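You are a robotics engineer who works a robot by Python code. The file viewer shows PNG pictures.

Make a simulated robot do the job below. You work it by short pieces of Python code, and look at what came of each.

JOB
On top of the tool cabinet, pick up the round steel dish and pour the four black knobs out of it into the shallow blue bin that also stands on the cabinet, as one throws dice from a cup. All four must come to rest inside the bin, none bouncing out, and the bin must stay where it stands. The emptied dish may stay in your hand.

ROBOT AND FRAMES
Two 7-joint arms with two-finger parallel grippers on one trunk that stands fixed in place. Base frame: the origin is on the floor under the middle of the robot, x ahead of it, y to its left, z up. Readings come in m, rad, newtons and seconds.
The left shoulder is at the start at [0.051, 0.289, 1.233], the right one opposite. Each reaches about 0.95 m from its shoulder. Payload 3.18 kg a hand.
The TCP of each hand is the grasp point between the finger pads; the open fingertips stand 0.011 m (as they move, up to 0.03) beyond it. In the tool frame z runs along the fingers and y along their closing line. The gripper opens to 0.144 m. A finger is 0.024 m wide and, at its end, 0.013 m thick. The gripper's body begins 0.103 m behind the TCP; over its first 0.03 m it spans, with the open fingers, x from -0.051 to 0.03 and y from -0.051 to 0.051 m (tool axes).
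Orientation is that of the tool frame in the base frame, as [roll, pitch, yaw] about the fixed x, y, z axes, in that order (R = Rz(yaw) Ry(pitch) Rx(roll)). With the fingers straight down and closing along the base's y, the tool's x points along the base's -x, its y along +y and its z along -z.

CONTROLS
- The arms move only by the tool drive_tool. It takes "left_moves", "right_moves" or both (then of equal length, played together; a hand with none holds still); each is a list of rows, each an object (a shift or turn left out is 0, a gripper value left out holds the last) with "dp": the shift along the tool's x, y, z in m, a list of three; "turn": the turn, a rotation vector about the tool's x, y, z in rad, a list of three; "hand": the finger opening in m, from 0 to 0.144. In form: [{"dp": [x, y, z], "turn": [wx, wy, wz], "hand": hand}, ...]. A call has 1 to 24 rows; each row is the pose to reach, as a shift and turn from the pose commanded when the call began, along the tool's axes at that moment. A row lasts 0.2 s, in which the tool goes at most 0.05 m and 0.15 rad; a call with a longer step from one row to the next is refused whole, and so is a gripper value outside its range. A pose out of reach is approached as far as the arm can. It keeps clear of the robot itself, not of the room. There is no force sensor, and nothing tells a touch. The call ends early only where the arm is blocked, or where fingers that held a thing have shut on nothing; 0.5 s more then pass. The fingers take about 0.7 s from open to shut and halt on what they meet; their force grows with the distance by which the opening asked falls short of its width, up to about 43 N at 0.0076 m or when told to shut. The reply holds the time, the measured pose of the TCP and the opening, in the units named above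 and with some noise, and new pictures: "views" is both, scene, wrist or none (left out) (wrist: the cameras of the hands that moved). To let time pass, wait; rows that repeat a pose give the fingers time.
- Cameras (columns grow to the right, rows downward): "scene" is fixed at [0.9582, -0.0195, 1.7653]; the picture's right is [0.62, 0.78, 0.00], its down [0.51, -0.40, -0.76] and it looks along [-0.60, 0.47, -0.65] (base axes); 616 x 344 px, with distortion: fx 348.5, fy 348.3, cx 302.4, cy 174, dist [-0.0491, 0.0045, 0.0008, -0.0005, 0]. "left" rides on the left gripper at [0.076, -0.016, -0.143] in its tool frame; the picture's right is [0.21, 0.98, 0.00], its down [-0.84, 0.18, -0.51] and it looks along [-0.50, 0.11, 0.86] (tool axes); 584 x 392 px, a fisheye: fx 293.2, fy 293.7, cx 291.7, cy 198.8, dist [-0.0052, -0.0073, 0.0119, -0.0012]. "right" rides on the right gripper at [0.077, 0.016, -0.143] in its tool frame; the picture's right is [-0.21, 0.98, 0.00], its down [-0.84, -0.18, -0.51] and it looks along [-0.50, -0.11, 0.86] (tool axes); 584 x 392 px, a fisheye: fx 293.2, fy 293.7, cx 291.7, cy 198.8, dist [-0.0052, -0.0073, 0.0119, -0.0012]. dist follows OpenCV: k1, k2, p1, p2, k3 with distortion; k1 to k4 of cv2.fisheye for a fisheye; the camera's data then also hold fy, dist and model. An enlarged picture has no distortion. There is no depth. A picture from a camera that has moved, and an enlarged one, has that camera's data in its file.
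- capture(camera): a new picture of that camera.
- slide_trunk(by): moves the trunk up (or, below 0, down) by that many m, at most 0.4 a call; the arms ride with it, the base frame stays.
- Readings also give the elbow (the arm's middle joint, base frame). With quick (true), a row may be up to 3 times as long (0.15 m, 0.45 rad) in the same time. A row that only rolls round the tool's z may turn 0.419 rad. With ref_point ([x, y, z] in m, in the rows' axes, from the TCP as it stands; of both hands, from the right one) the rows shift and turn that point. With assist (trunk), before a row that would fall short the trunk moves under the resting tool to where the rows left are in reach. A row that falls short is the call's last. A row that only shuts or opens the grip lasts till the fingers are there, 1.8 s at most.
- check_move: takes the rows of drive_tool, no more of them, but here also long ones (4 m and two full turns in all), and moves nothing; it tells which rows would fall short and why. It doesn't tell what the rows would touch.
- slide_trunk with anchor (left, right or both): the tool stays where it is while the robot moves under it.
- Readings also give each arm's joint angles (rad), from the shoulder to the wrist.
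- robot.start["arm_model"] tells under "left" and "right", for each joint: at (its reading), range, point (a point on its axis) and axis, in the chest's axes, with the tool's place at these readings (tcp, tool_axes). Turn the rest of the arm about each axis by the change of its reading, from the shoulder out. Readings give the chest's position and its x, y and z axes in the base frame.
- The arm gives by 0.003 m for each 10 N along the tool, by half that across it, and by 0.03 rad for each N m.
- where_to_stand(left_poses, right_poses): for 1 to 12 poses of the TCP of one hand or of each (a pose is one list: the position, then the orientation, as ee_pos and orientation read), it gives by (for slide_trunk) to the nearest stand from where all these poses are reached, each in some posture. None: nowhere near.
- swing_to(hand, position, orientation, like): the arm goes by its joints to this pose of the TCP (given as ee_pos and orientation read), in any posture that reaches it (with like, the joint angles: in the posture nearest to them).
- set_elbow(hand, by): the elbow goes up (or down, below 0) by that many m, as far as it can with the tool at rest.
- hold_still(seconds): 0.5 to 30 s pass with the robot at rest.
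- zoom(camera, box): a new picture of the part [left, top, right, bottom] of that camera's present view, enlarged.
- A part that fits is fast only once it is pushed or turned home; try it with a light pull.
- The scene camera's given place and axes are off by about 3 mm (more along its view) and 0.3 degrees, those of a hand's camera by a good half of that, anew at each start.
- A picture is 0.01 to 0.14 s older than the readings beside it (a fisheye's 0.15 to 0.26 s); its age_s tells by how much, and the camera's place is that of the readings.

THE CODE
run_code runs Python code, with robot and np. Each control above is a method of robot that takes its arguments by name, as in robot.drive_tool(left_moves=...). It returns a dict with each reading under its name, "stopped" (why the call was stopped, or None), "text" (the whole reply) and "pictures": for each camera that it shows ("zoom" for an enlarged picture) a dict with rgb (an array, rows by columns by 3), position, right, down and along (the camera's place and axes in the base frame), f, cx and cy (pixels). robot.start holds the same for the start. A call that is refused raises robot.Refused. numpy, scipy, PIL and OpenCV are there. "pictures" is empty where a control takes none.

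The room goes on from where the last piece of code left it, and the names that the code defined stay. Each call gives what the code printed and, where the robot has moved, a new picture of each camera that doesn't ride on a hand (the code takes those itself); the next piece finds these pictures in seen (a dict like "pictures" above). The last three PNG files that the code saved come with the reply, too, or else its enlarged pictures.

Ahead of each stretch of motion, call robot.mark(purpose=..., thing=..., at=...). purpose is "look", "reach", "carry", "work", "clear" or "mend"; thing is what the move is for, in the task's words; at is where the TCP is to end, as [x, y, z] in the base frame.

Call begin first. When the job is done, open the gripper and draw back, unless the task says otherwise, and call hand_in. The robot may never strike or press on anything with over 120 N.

Request:
begin()

```text
The code runs in /workdir/runs/start0.
clock: 0.0
left_ee_pos: [0.3091, 0.3861, 1.4084]
left_orientation: [-3.14, 0.003, -3.141]
left_gripper_width: 0.1439
left_joint angles: [0.195, 2.464, 0.435, 1.707, -1.468, 2.438, 2.653]
left_elbow: [0.0249, 0.5107, 1.523]
right_ee_pos: [0.3363, 0.0632, 1.3417]
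right_orientation: [3.139, 0.002, 3.14]
right_gripper_width: 0.1437
right_joint angles: [2.368, 0.002, -1.433, 1.389, -1.606, 2.253, -2.414]
right_elbow: [0.3032, -0.2599, 1.4976]
trunk travel left (down, up): [-0.313, 0.057]
chest position: [0.0316, -0.0002, 1.233]
chest axes: [[1.0, 0.0, -0.0053], [0.0, 1.0, 0.0], [0.0053, 0.0, 1.0]]
at 0 s; pictures: scene
```

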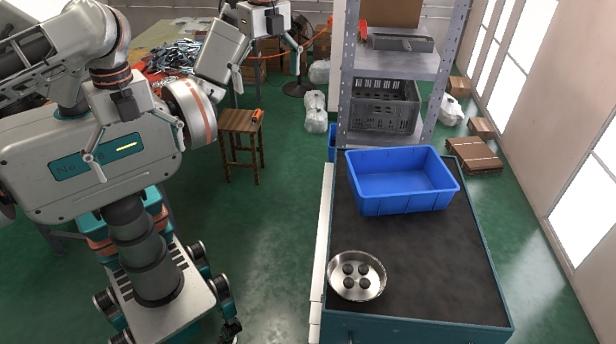

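```python
import json
from PIL import Image
print({k:v for k,v in robot.start.items() if k not in('pictures','text')})
def save(p,name,s=1):
    im=Image.fromarray(p['rgb'])
    if s!=1: im=im.resize((int(im.width*s),int(im.height*s)),Image.LANCZOS)
    im.save(name)
def meta(p): return {k:v for k,v in p.items() if k!='rgb'}
S0=robot.start['pictures']['scene'];print(meta(S0))
z1=robot.zoom(camera='scene',box=[300,235,420,315])['pictures']['zoom'];print(meta(z1),z1['rgb'].shape)
L0=robot.capture(camera='left')['pictures']['left'];R0=robot.capture(camera='right')['pictures']['right']
print(meta(L0),meta(R0))
save(z1,'z1.png');save(L0,'l0.png',2);save(R0,'r0.png',2)
```

```text
{'stopped': None, 'clock': 0.0, 'left_ee_pos': [0.3091, 0.3861, 1.4084], 'left_orientation': [-3.14, 0.003, -3.141], 'left_gripper_width': 0.1439, 'left_joint angles': [0.195, 2.464, 0.435, 1.707, -1.468, 2.438, 2.653], 'left_elbow': [0.0249, 0.5107, 1.523], 'right_ee_pos': [0.3363, 0.0632, 1.3417], 'right_orientation': [3.139, 0.002, 3.14], 'right_gripper_width': 0.1437, 'right_joint angles': [2.368, 0.002, -1.433, 1.389, -1.606, 2.253, -2.414], 'right_elbow': [0.3032, -0.2599, 1.4976], 'trunk travel left (down, up)': [-0.313, 0.057], 'chest position': [0.0316, -0.0002, 1.233], 'chest axes': [[1.0, 0.0, -0.0053], [0.0, 1.0, 0.0], [0.0053, 0.0, 1.0]], 'arm_model': {'left': {'at': [0.19548, 2.46388, 0.43494, 1.70676, -1.46817, 2.43892, 2.6529], 'range': [[-1.15192, 2.96706], [-0.40143, 2.56563], [-2.56563, 2.56563], [0.03491, 2.51327], [-2.86234, 2.86234], [-2.86234, 2.86234], [-3.00197, 3.00197]], 'point': [[0.02, 0.2156, 0.0], [0.02, 0.2886, 0.0], [0.0035, 0.3571, 0.0834], [-0.0089, 0.5066, 0.2918], [0.0815, 0.4805, 0.3525], [0.276, 0.3868, 0.4274], [0.2763, 0.3867, 0.3724]], 'axis': [[0.0, -1.0, 0.0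], [0.9809, 0.0, 0.1943], [0.1513, -0.627, -0.7641], [0.5238, 0.7065, -0.476], [-0.8511, 0.4102, -0.3278], [-0.4105, 0.7647, 0.4967], [-0.0063, 0.0011, 1.0]], 'slides': [False, False, False, False, False, False, False], 'tcp': [0.2775, 0.3865, 0.1764], 'tool_axes': [[-1.0, -0.0012, -0.0063], [-0.0012, 1.0, -0.0011], [0.0063, -0.0011, -1.0]]}, 'right': {'at': [2.36789, 0.00192, -1.43361, 1.38911, -1.60535, 2.25357, -2.41292], 'range': [[-1.15192, 2.96706], [-0.40143, 2.56563], [-2.56563, 2.56563], [0.03491, 2.51327], [-2.86234, 2.86234], [-2.86234, 2.86234], [-3.00197, 3.00197]], 'point': [[0.02, -0.2156, 0.0], [0.02, -0.2886, 0.0], [0.0963, -0.2888, 0.0781], [0.2714, -0.2583, 0.2634], [0.2968, -0.1593, 0.309], [0.304, 0.0633, 0.3603], [0.3043, 0.0633, 0.3053]], 'axis': [[0.0, -1.0, 0.0], [0.7153, 0.0, -0.6988], [0.6988, -0.002, 0.7153], [-0.7088, -0.1367, 0.6921], [0.0315, 0.9739, 0.2246], [-0.573, 0.6479, -0.502], [0.0049, 0.0016, -1.0]], 'slides': [False, False, False, False, False, False, False], 'tcp': [0.3052, 0.0637, 0.1093], 'tool_axes': [[-1.0, 0.0017, -0.0049], [0.0017, 1.0, 0.0016], [0.0049, 0.0016, -1.0]]}}}
{'position': array([ 0.9582, -0.0195,  1.7653]), 'right': array([0.6201, 0.7846, 0.    ]), 'down': array([ 0.5095, -0.4027, -0.7605]), 'along': array([-0.5966,  0.4715, -0.6494]), 'f': 348.5, 'cx': 302.4, 'cy': 174.0, 'fy': 348.3, 'dist': array([-0.0491,  0.0045,  0.0008, -0.0005,  0.    ]), 'model': 'radial', 'age_s': 0.034}
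{'position': array([ 0.9582, -0.0195,  1.7653]), 'right': array([0.6201, 0.7846, 0.    ]), 'down': array([ 0.5095, -0.4027, -0.7605]), 'along': array([-0.5966,  0.4715, -0.6494]), 'f': 1475.1, 'cx': 60.6, 'cy': -258.6, 'age_s': 0.034} (346, 616, 3)
{'position': array([0.2309, 0.3703, 1.5515]), 'right': array([-0.2107,  0.9775,  0.    ]), 'down': array([0.8418, 0.1815, 0.5084]), 'along': array([ 0.497 ,  0.1071, -0.8611]), 'f': 293.2, 'cx': 291.7, 'cy': 198.8, 'fy': 293.7, 'dist': array([-0.0052, -0.0073,  0.0119, -0.0012]), 'model': 'fisheye', 'age_s': 0.213} {'position': array([0.26  , 0.0802, 1.4843]), 'right': array([2.107e-01, 9.775e-01, 7.000e-04]), 'down': array([ 0.8426, -0.182 ,  0.5068]), 'along': array([ 0.4955, -0.1062, -0.8621]), 'f': 293.2, 'cx': 291.7, 'cy': 198.8, 'fy': 293.7, 'dist': array([-0.0052, -0.0073,  0.0119, -0.0012]), 'model': 'fisheye', 'age_s': 0.159}
at 0 s; pictures: z1.png, l0.png, r0.png
```

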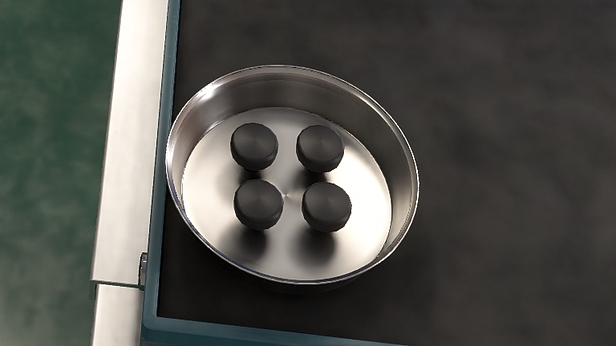

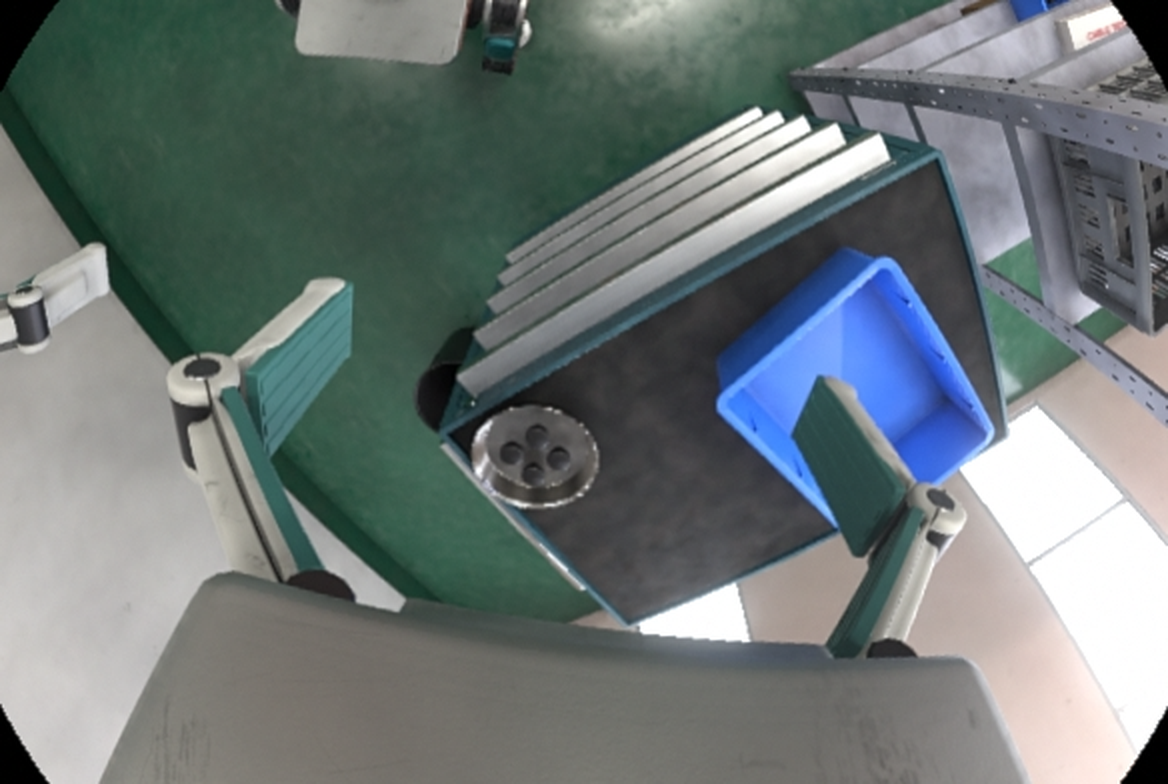

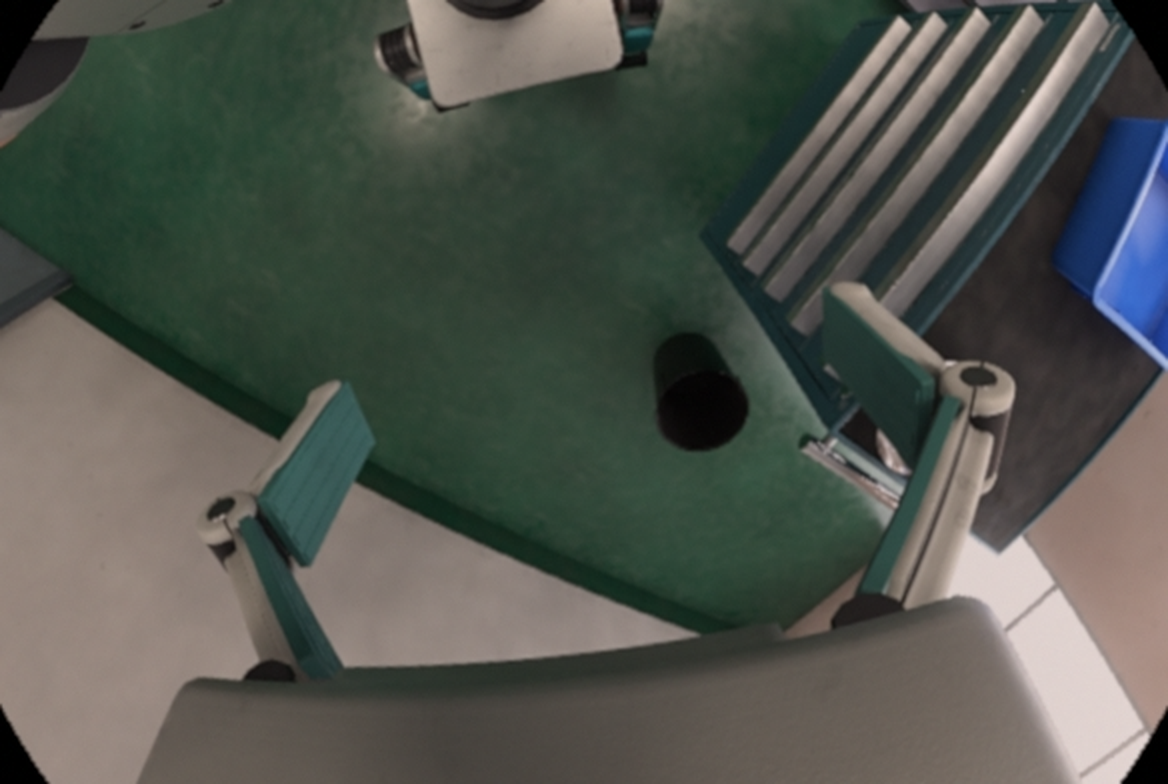

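```python
z2=robot.zoom(camera='scene',box=[320,130,490,225])['pictures']['zoom'];print(meta(z2),z2['rgb'].shape)
z3=robot.zoom(camera='left',box=[210,185,330,265])['pictures']['zoom'];print(meta(z3),z3['rgb'].shape)
z4=robot.zoom(camera='left',box=[325,115,545,275])['pictures']['zoom'];print(meta(z4),z4['rgb'].shape)
save(z2,'z2.png',2);save(z3,'z3.png',2);save(z4,'z4.png',2)
```

```text
{'position': array([ 0.9582, -0.0195,  1.7653]), 'right': array([0.6201, 0.7846, 0.    ]), 'down': array([ 0.5095, -0.4027, -0.7605]), 'along': array([-0.5966,  0.4715, -0.6494]), 'f': 1240.0, 'cx': -62.7, 'cy': 160.8, 'age_s': 0.034} (346, 616, 3)
{'position': array([0.2309, 0.3703, 1.5515]), 'right': array([-0.2107,  0.9775,  0.    ]), 'down': array([0.8418, 0.1815, 0.5084]), 'along': array([ 0.497 ,  0.1071, -0.8611]), 'f': 1374.5, 'cx': 400.2, 'cy': 162.8, 'age_s': 0.213} (584, 584, 3)
{'position': array([0.2309, 0.3703, 1.5515]), 'right': array([-0.2107,  0.9775,  0.    ]), 'down': array([0.8418, 0.1815, 0.5084]), 'along': array([ 0.497 ,  0.1071, -0.8611]), 'f': 524.1, 'cx': -59.9, 'cy': 302.2, 'age_s': 0.213} (584, 584, 3)
at 0 s; pictures: z2.png, z3.png, z4.png
```

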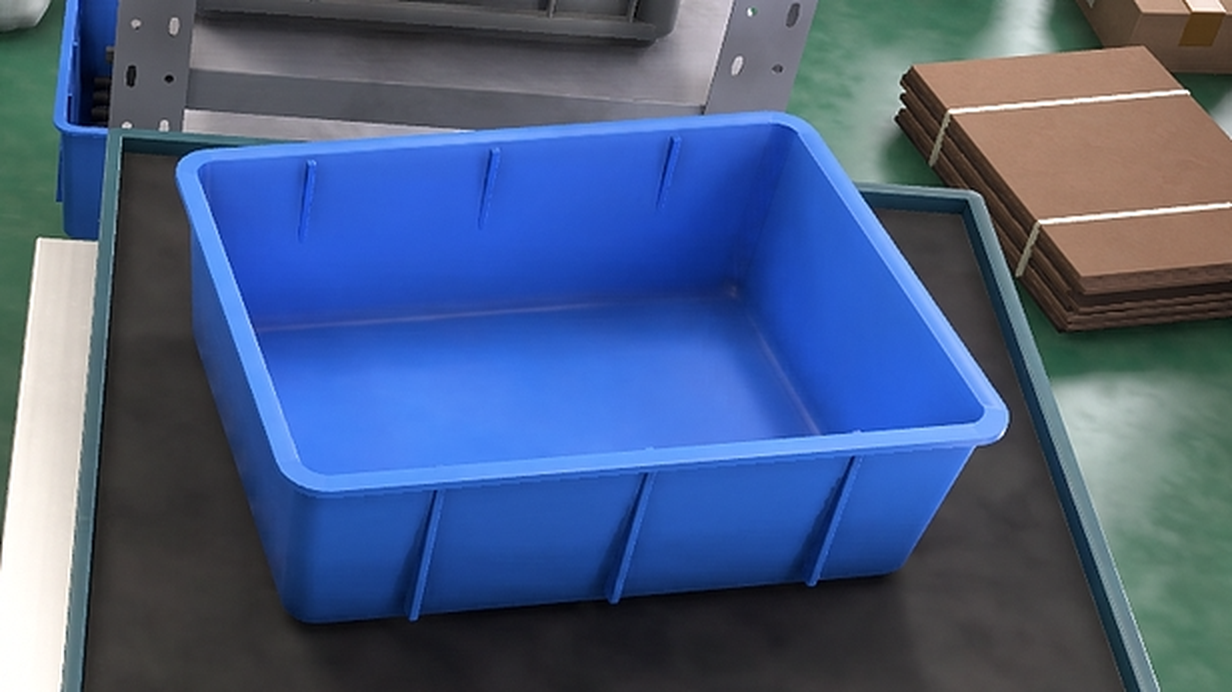

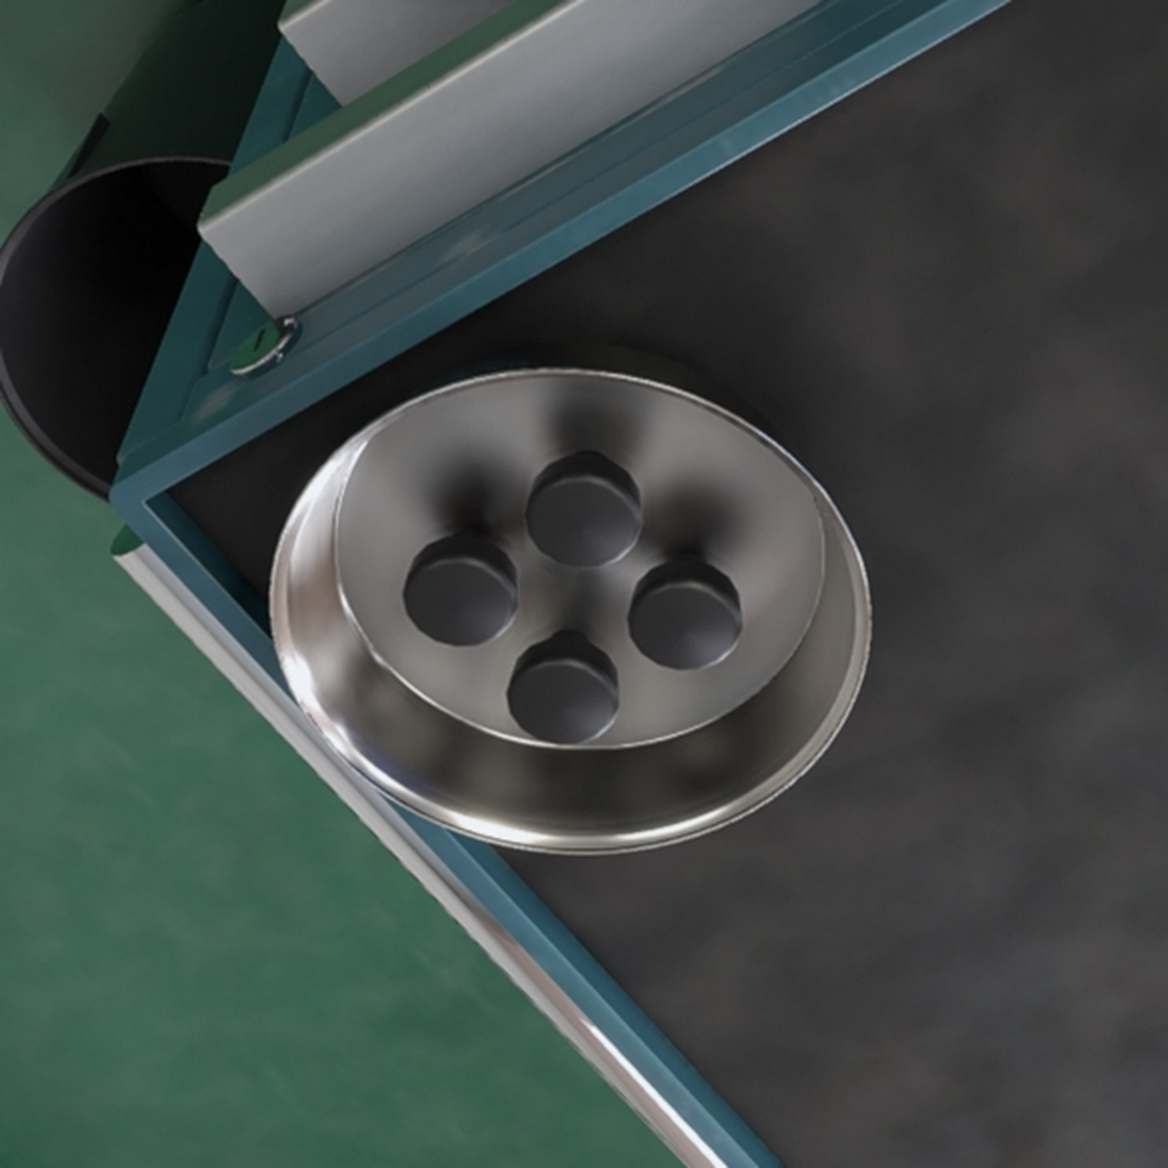

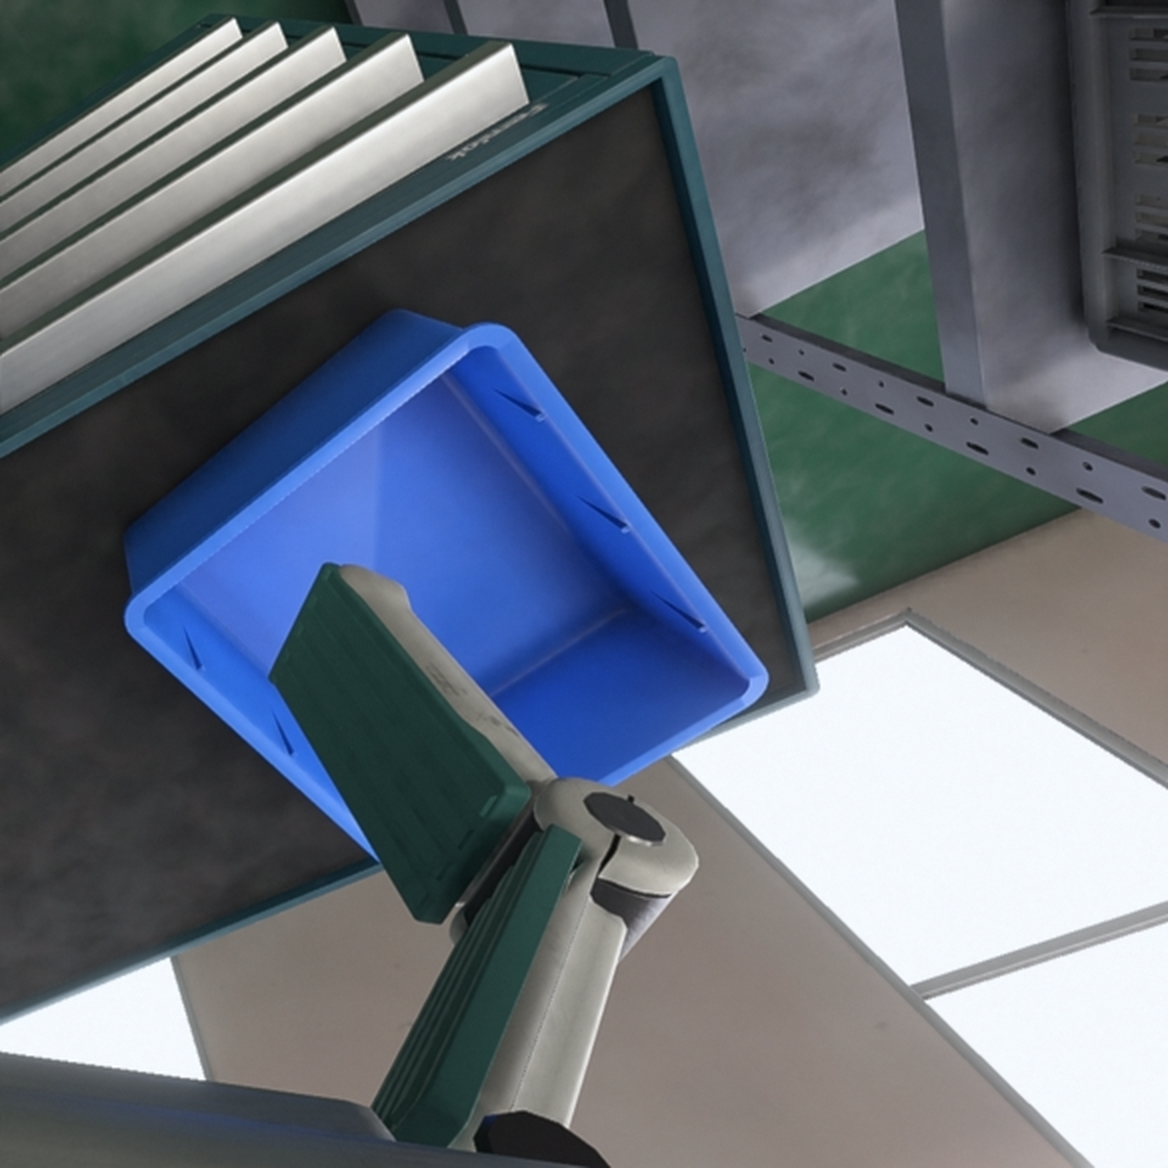

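```python
import cv2
from scipy.spatial.transform import Rotation as Rot
from scipy.optimize import least_squares
def ray(p,u,v):
    K=np.array([[p['f'],0,p['cx']],[0,p.get('fy',p['f']),p['cy']],[0,0,1]],float)
    pt=np.array([[[u,v]]],float)
    if p.get('model')=='fisheye': x,y=cv2.fisheye.undistortPoints(pt,K,np.array(p['dist'],float)).ravel()
    elif 'dist' in p: x,y=cv2.undistortPoints(pt,K,np.array(p['dist'],float)).ravel()
    else: x,y=(u-p['cx'])/p['f'],(v-p['cy'])/p['f']
    d=x*np.array(p['right'])+y*np.array(p['down'])+np.array(p['along'])
    return np.array(p['position'],float),d/np.linalg.norm(d)
def proj(p,P):
    P=np.atleast_2d(P)-np.array(p['position'])
    c=np.stack([P@np.array(p['right']),P@np.array(p['down']),P@np.array(p['along'])],1)
    K=np.array([[p['f'],0,p['cx']],[0,p.get('fy',p['f']),p['cy']],[0,0,1]],float)
    if p.get('model')=='fisheye': return cv2.fisheye.projectPoints(c[:,None,:].copy(),np.zeros(3),np.zeros(3),K,np.array(p['dist'],float))[0][:,0]
    return cv2.projectPoints(c.copy(),np.zeros(3),np.zeros(3),K,np.array(p.get('dist',np.zeros(5)),float))[0][:,0]
def tri(*rs):
    A=np.zeros((3,3));b=np.zeros(3)
    for o,d in rs:
        M=np.eye(3)-np.outer(d,d);A+=M;b+=M@o
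    X=np.linalg.solve(A,b)
    return X,[round(float(np.linalg.norm(np.cross(X-o,d))),4) for o,d in rs]
def onz(r,z): o,d=r; return o+d*(z-o[2])/d[2]
def r2(p,u,v,s=2): return ray(p,(u+.5)/s-.5,(v+.5)/s-.5)
np.set_printoptions(precision=4,suppress=True)
# knobs
for a,b in [((254,143),(584,520)),((319,145),(685,624)),((258,200),(461,600)),((326,203),(563,698))]:
    print(tri(ray(z1,*a),r2(z3,*b)))
print('cab corner',tri(ray(z1,143,327),r2(z3,112,497)))
print('mat corner',tri(ray(z1,158,316),r2(z3,147,503)))
print('bin corners')
print(tri(r2(z2,186,155),r2(z4,498,330)))
print(tri(r2(z2,795,118),r2(z4,762,688)))
print(tri(r2(z2,297,485),r2(z4,130,617)))
print('cab far',tri(r2(z2,110,130),r2(z4,673,58)),tri(r2(z2,980,193),r2(z4,818,692)))
print('mat far',tri(r2(z2,124,152),r2(z4,651,88)))
print('bin bottom',tri(r2(z2,293,617),r2(z4,127,535)))
save(z1,'z1.png',2)
```

```text
(array([0.6187, 0.3994, 0.9932]), [0.0001, 0.0001])
(array([0.6444, 0.4295, 0.9933]), [0.0, 0.0])
(array([0.6487, 0.3734, 0.9937]), [0.0002, 0.0002])
(array([0.6747, 0.4038, 0.9928]), [0.0003, 0.0003])
cab corner (array([0.656 , 0.2802, 0.9653]), [0.0008, 0.0008])
mat corner (array([0.6561, 0.2901, 0.9658]), [0.0002, 0.0002])
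bin corners
(array([0.3061, 0.6842, 1.0602]), [0.0001, 0.0001])
(array([0.4647, 0.9411, 1.0559]), [0.0008, 0.0008])
(array([0.4946, 0.5673, 1.0569]), [0.0006, 0.0006])
cab far (array([0.1783, 0.7598, 0.9676]), [0.0001, 0.0001]) (array([0.5027, 1.0858, 0.9641]), [0.0006, 0.0006])
mat far (array([0.1919, 0.7595, 0.9617]), [0.0011, 0.0011])
bin bottom (array([0.4891, 0.5846, 0.9611]), [0.0001, 0.0001])
at 0 s; pictures: z1.png
```

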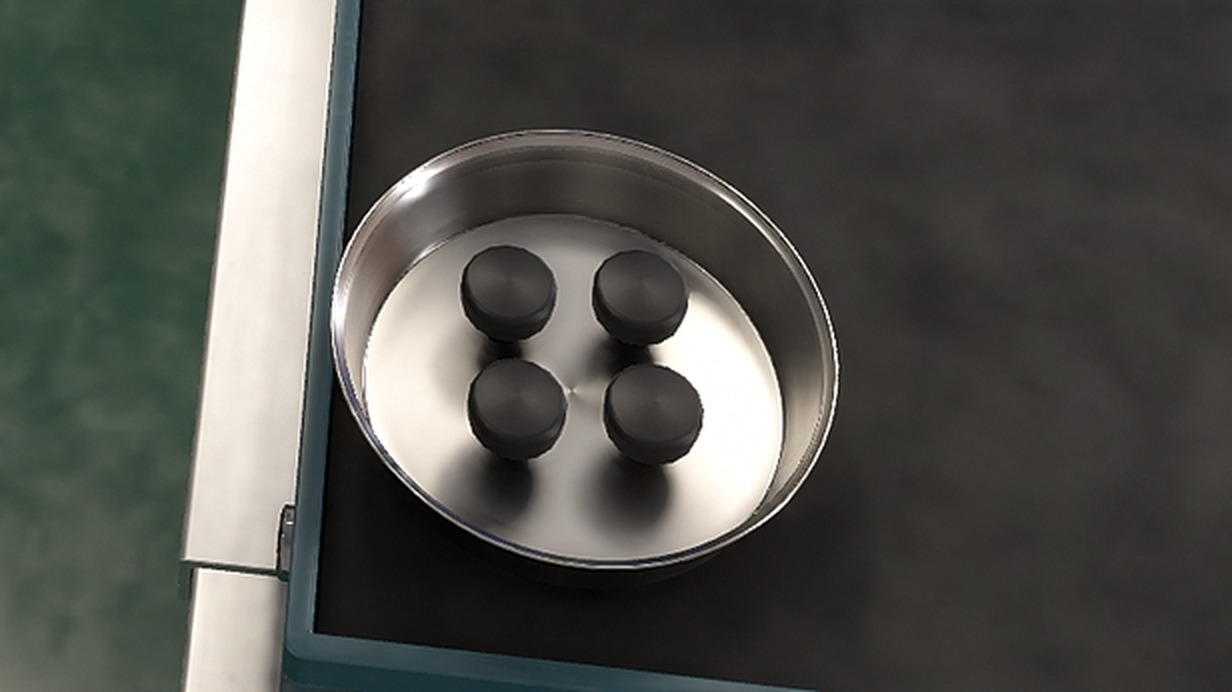

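```python
def fitc(obs,x0):
    def res(x):
        return [np.linalg.norm(onz(r,x[2])[:2]-x[:2])-x[3] for r in obs]
    s=least_squares(res,x0);return s.x,np.abs(s.fun).max()
rim=[r2(z1,*p) for p in [(560,128),(331,325),(839,375),(620,570),(700,162),(780,233),(400,178),(420,492),(760,524),(510,549)]]+[r2(z3,*p) for p in [(560,367),(270,600),(872,615),(590,855),(400,806),(780,792),(700,396),(400,402)]]
print(fitc(rim,[.647,.4,1,.08]))
fl=[r2(z1,*p) for p in [(550,214),(363,370),(783,425),(700,267),(440,244),(760,345)]]+[r2(z3,*p) for p in [(335,545),(826,555),(580,748),(400,679),(760,682)]]
print(fitc(fl,[.647,.4,.96,.07]))
def circ(c,r,n=100):
    a=np.linspace(0,2*np.pi,n);return np.array(c)+r*np.stack([np.cos(a),np.sin(a),0*a],1)
def overlay(p,sets,name,s=2):
    im=cv2.resize(p['rgb'],None,fx=s,fy=s,interpolation=cv2.INTER_CUBIC).copy()
    for i,P in enumerate(sets):
        for u,v in proj(p,P):
            if abs(u)<1e4 and abs(v)<1e4: cv2.circle(im,(int(round((u+.5)*s-.5)),int(round((v+.5)*s-.5))),1,[(255,0,0),(0,255,0),(255,255,0),(255,0,255),(0,255,255)][i%5],-1)
    Image.fromarray(im).save(name)
a,_=fitc(rim,[.647,.4,1,.08]);b,_=fitc(fl,[.647,.4,.96,.07])
overlay(z1,[circ(a[:3],a[3]),circ(b[:3],b[3])],'o1.png');overlay(z3,[circ(a[:3],a[3]),circ(b[:3],b[3])],'o2.png')
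for q in [(170,152),(803,108),(1022,437),(290,497),(197,166),(779,123),(992,422),(304,476)]: print(onz(r2(z2,*q),1.057))
for q in [(737,288),(252,332),(812,430)]: print(onz(r2(z2,*q),.962))
z5=robot.zoom(camera='scene',box=[300,0,500,170])['pictures']['zoom'];save(z5,'z5.png',2)
```

```text
(array([0.6465, 0.4019, 0.9989, 0.0753]), np.float64(0.001508135642259198))
(array([0.6463, 0.4014, 0.9696, 0.0633]), np.float64(0.001521322131259474))
[0.2967 0.6831 1.057 ]
[0.4624 0.951  1.057 ]
[0.6621 0.8244 1.057 ]
[0.4979 0.5592 1.057 ]
[0.3127 0.6855 1.057 ]
[0.4628 0.9313 1.057 ]
[0.6491 0.8227 1.057 ]
[0.4928 0.5725 1.057 ]
[0.4703 0.9231 0.962 ]
[0.3422 0.7059 0.962 ]
[0.5578 0.8637 0.962 ]
at 0 s; pictures: o1.png, o2.png, z5.png
```

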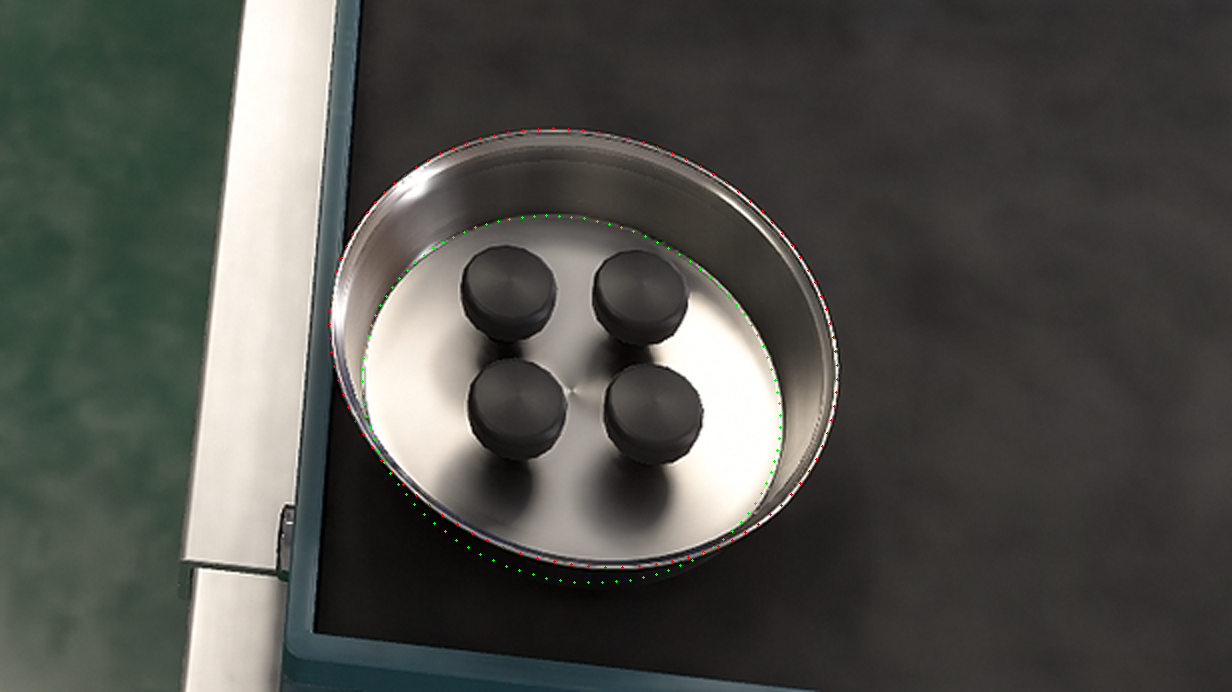

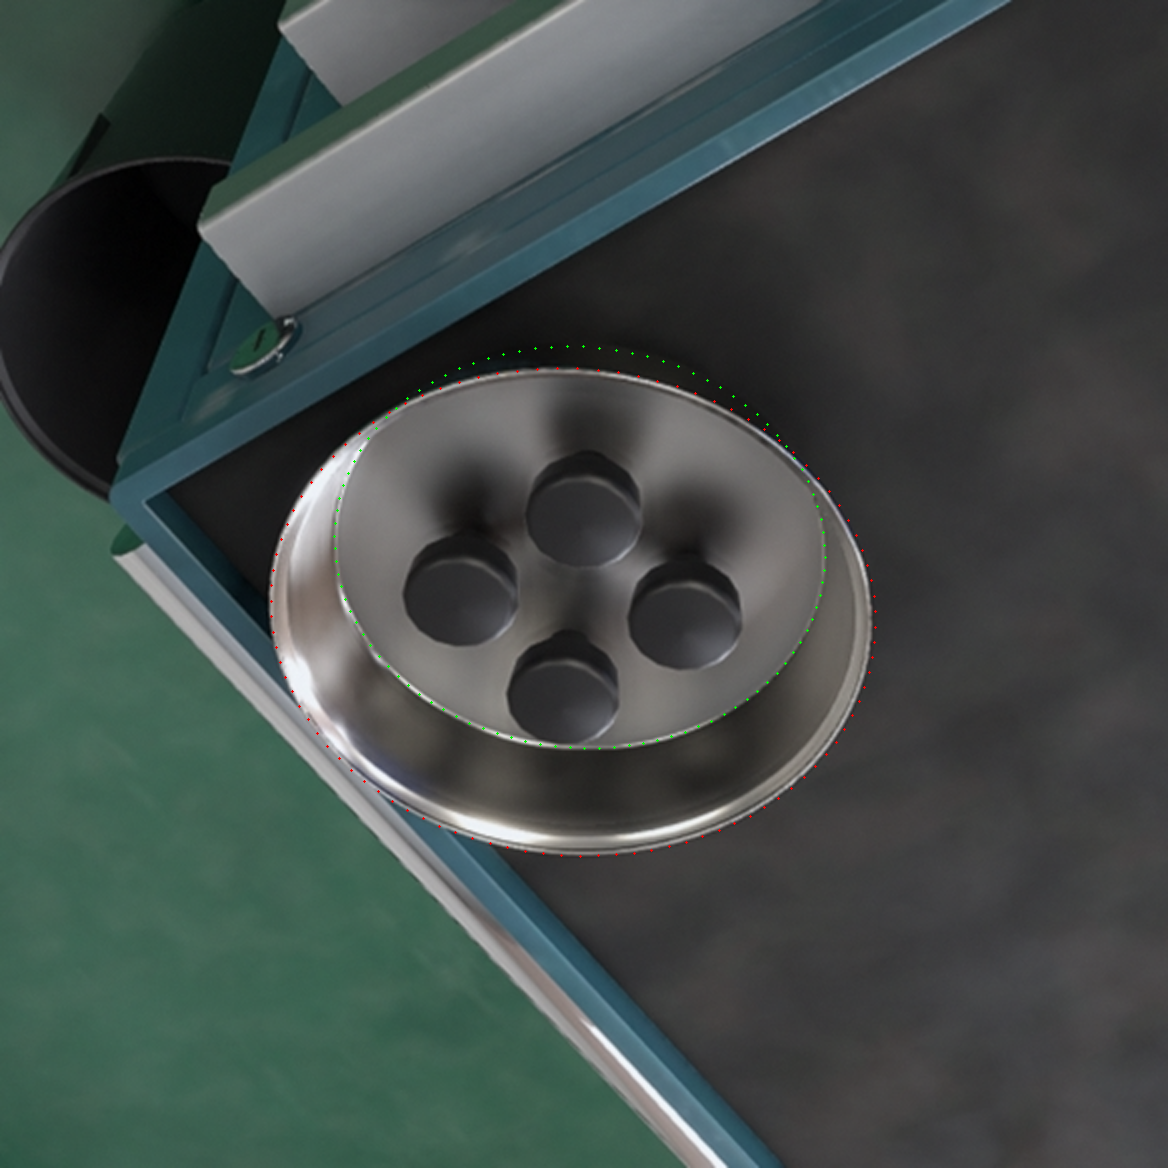

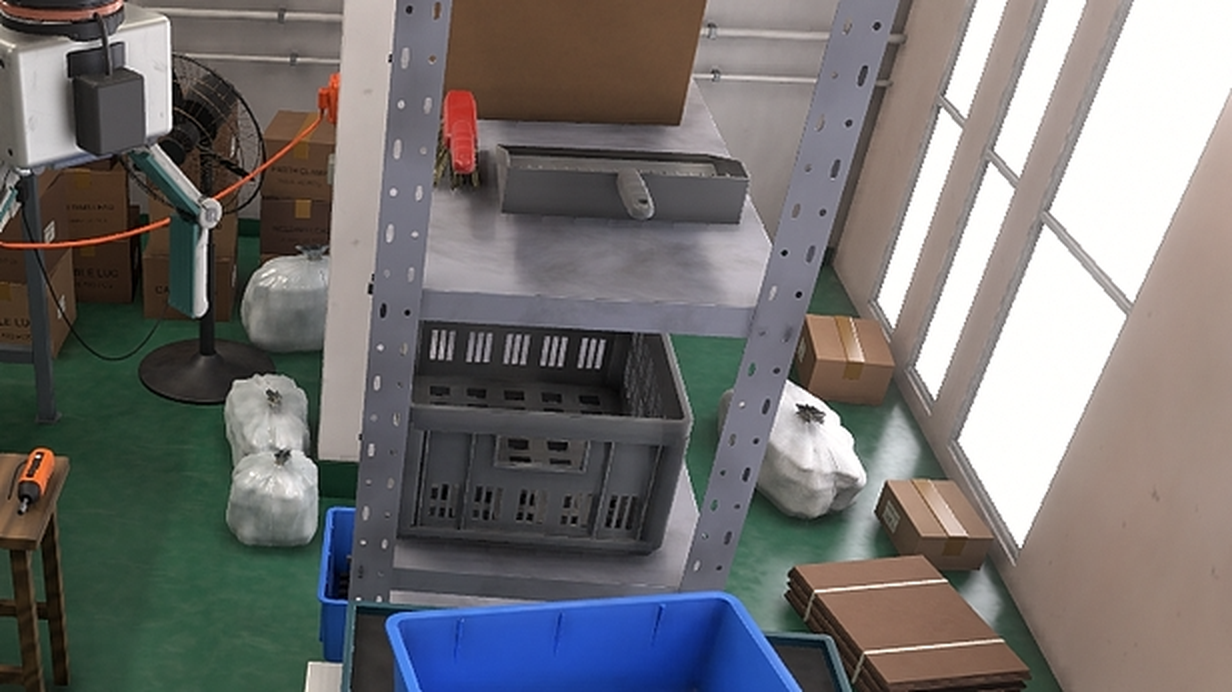

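```python
from scipy.interpolate import PchipInterpolator
from scipy.spatial.transform import Slerp
D=np.deg2rad
C0=np.array([0.6464,0.4017,0.999])  # rim centre
BC=np.array([0.4797,0.7540]);BL=np.array([0.526,0.850]);BS=np.array([0.850,-0.526])
LEAN=D(17)
def dishR(psi,th): # dish frame: x toward the grip, z its up
    return Rot.from_euler('z',psi).as_matrix()@Rot.from_euler('y',-th).as_matrix()
def gripT(flip=1,lean=LEAN,up=0.035):
    w=np.array([np.sin(lean),0,np.cos(lean)])
    p=np.array([0.064,0,-0.0294])+up*w
    z=-w;y=flip*np.array([np.cos(lean),0,-np.sin(lean)]);x=np.cross(y,z)
    return p,np.stack([x,y,z],1)
def tool(c,psi,th,G):
    R=dishR(psi,th);return np.array(c)+R@G[0],R@G[1]
def c_from_lip(s,t,z,psi,th):
    lip=np.r_[BC+s*BL+t*BS,z];return lip+dishR(psi,th)@np.array([0.075,0,0])
def rows(base,poses,hands=None):
    p0,R0=base;out=[]
    for i,(p,R) in enumerate(poses):
        r={'dp':(R0.T@(p-p0)).tolist(),'turn':Rot.from_matrix(R0.T@R).as_rotvec().tolist()}
        if hands is not None and hands[i] is not None: r['hand']=float(hands[i])
        out.append(r)
    return out
def meas(r): return np.array(r['left_ee_pos']),Rot.from_euler('xyz',r['left_orientation']).as_matrix()
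cmd=meas(robot.start)
KF=[(C0,135,0),(C0+[0,0,.05],135,0),([.57,.52,1.125],120,2),([.485,.68,1.135],95,12)]
for s,z,ps,th in [(-.07,1.07,80,32),(-.02,1.02,68,60),(.01,1.005,62,90),(.03,1.02,60,115)]:
    KF.append((c_from_lip(s,0,z,D(ps),D(th)),ps,th))
for flip in (1,-1):
    G=gripT(flip)
    P=[tool(c,D(a),D(b),G) for c,a,b in KF]
    pre=(P[0][0]-0.08*P[0][1][:,2],P[0][1])
    for p,R in P: print(p,np.linalg.norm(p-0.251*R[:,2]-[.051,.289,1.233]).round(3))
    print(robot.check_move(left_moves=rows(cmd,[pre]+P)))
print('post',tri(r2(z2,150,100),r2(z4,745,335)))
z6=robot.zoom(camera='scene',box=[180,0,340,100])['pictures']['zoom']
p,R=cmd
box=[p+R@np.array([x,y,z]) for x in(-.051,.03) for y in np.linspace(-.051,.051,15) for z in (-.103,-.133)]
ax=[p+R@np.array([0,0,z]) for z in np.arange(-.25,.031,.01)]
overlay(z6,[np.array(box),np.array(ax)],'o1.png')
z7=robot.zoom(camera='left',box=[380,0,584,200])['pictures']['zoom'];save(z7,'z7.png',2)
```

```text
[0.5939 0.4542 1.0031] 0.537
[0.5939 0.4542 1.0531] 0.54
[0.533  0.5841 1.1317] 0.588
[0.4787 0.7515 1.1544] 0.667
[0.4645 0.817  1.1525] 0.635
[0.4958 0.8029 1.1513] 0.531
[0.483  0.7589 1.1542] 0.411
[0.4621 0.7217 1.1535] 0.378
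{'stopped': None, 'text': 'left hand would fall short: row 1, 2, 3, 4, 8, 9 (row 1: joint 1, 7 at its end (1 is at the shoulder); short by 0.236 m and 0.454 rad; another posture of the arm reaches the last pose; with assist the robot looks for a place from which the rows are in reach)', 'left hand would fall short': 'row 1, 2, 3, 4, 8, 9 (row 1: joint 1, 7 at its end (1 is at the shoulder); short by 0.236 m and 0.454 rad; another posture of the arm reaches the last pose; with assist the robot looks for a place from which the rows are in reach)', 'pictures': {}}
[0.5939 0.4542 1.0031] 0.537
[0.5939 0.4542 1.0531] 0.54
[0.533  0.5841 1.1317] 0.588
[0.4787 0.7515 1.1544] 0.667
[0.4645 0.817  1.1525] 0.635
[0.4958 0.8029 1.1513] 0.531
[0.483  0.7589 1.1542] 0.411
[0.4621 0.7217 1.1535] 0.378
{'stopped': None, 'text': 'left hand would fall short: row 6, 7, 8, 9 (row 6: joint 1, 7 at its end (1 is at the shoulder); short by 0.022 m and 2.059 rad; another posture of the arm reaches the last pose; with assist the robot looks for a place from which the rows are in reach)', 'left hand would fall short': 'row 6, 7, 8, 9 (row 6: joint 1, 7 at its end (1 is at the shoulder); short by 0.022 m and 2.059 rad; another posture of the arm reaches the last pose; with assist the robot looks for a place from which the rows are in reach)', 'pictures': {}}
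post (array([0.2737, 0.7218, 1.0924]), [0.0374, 0.0374])
at 0 s; pictures: scene, o1.png, z7.png
```

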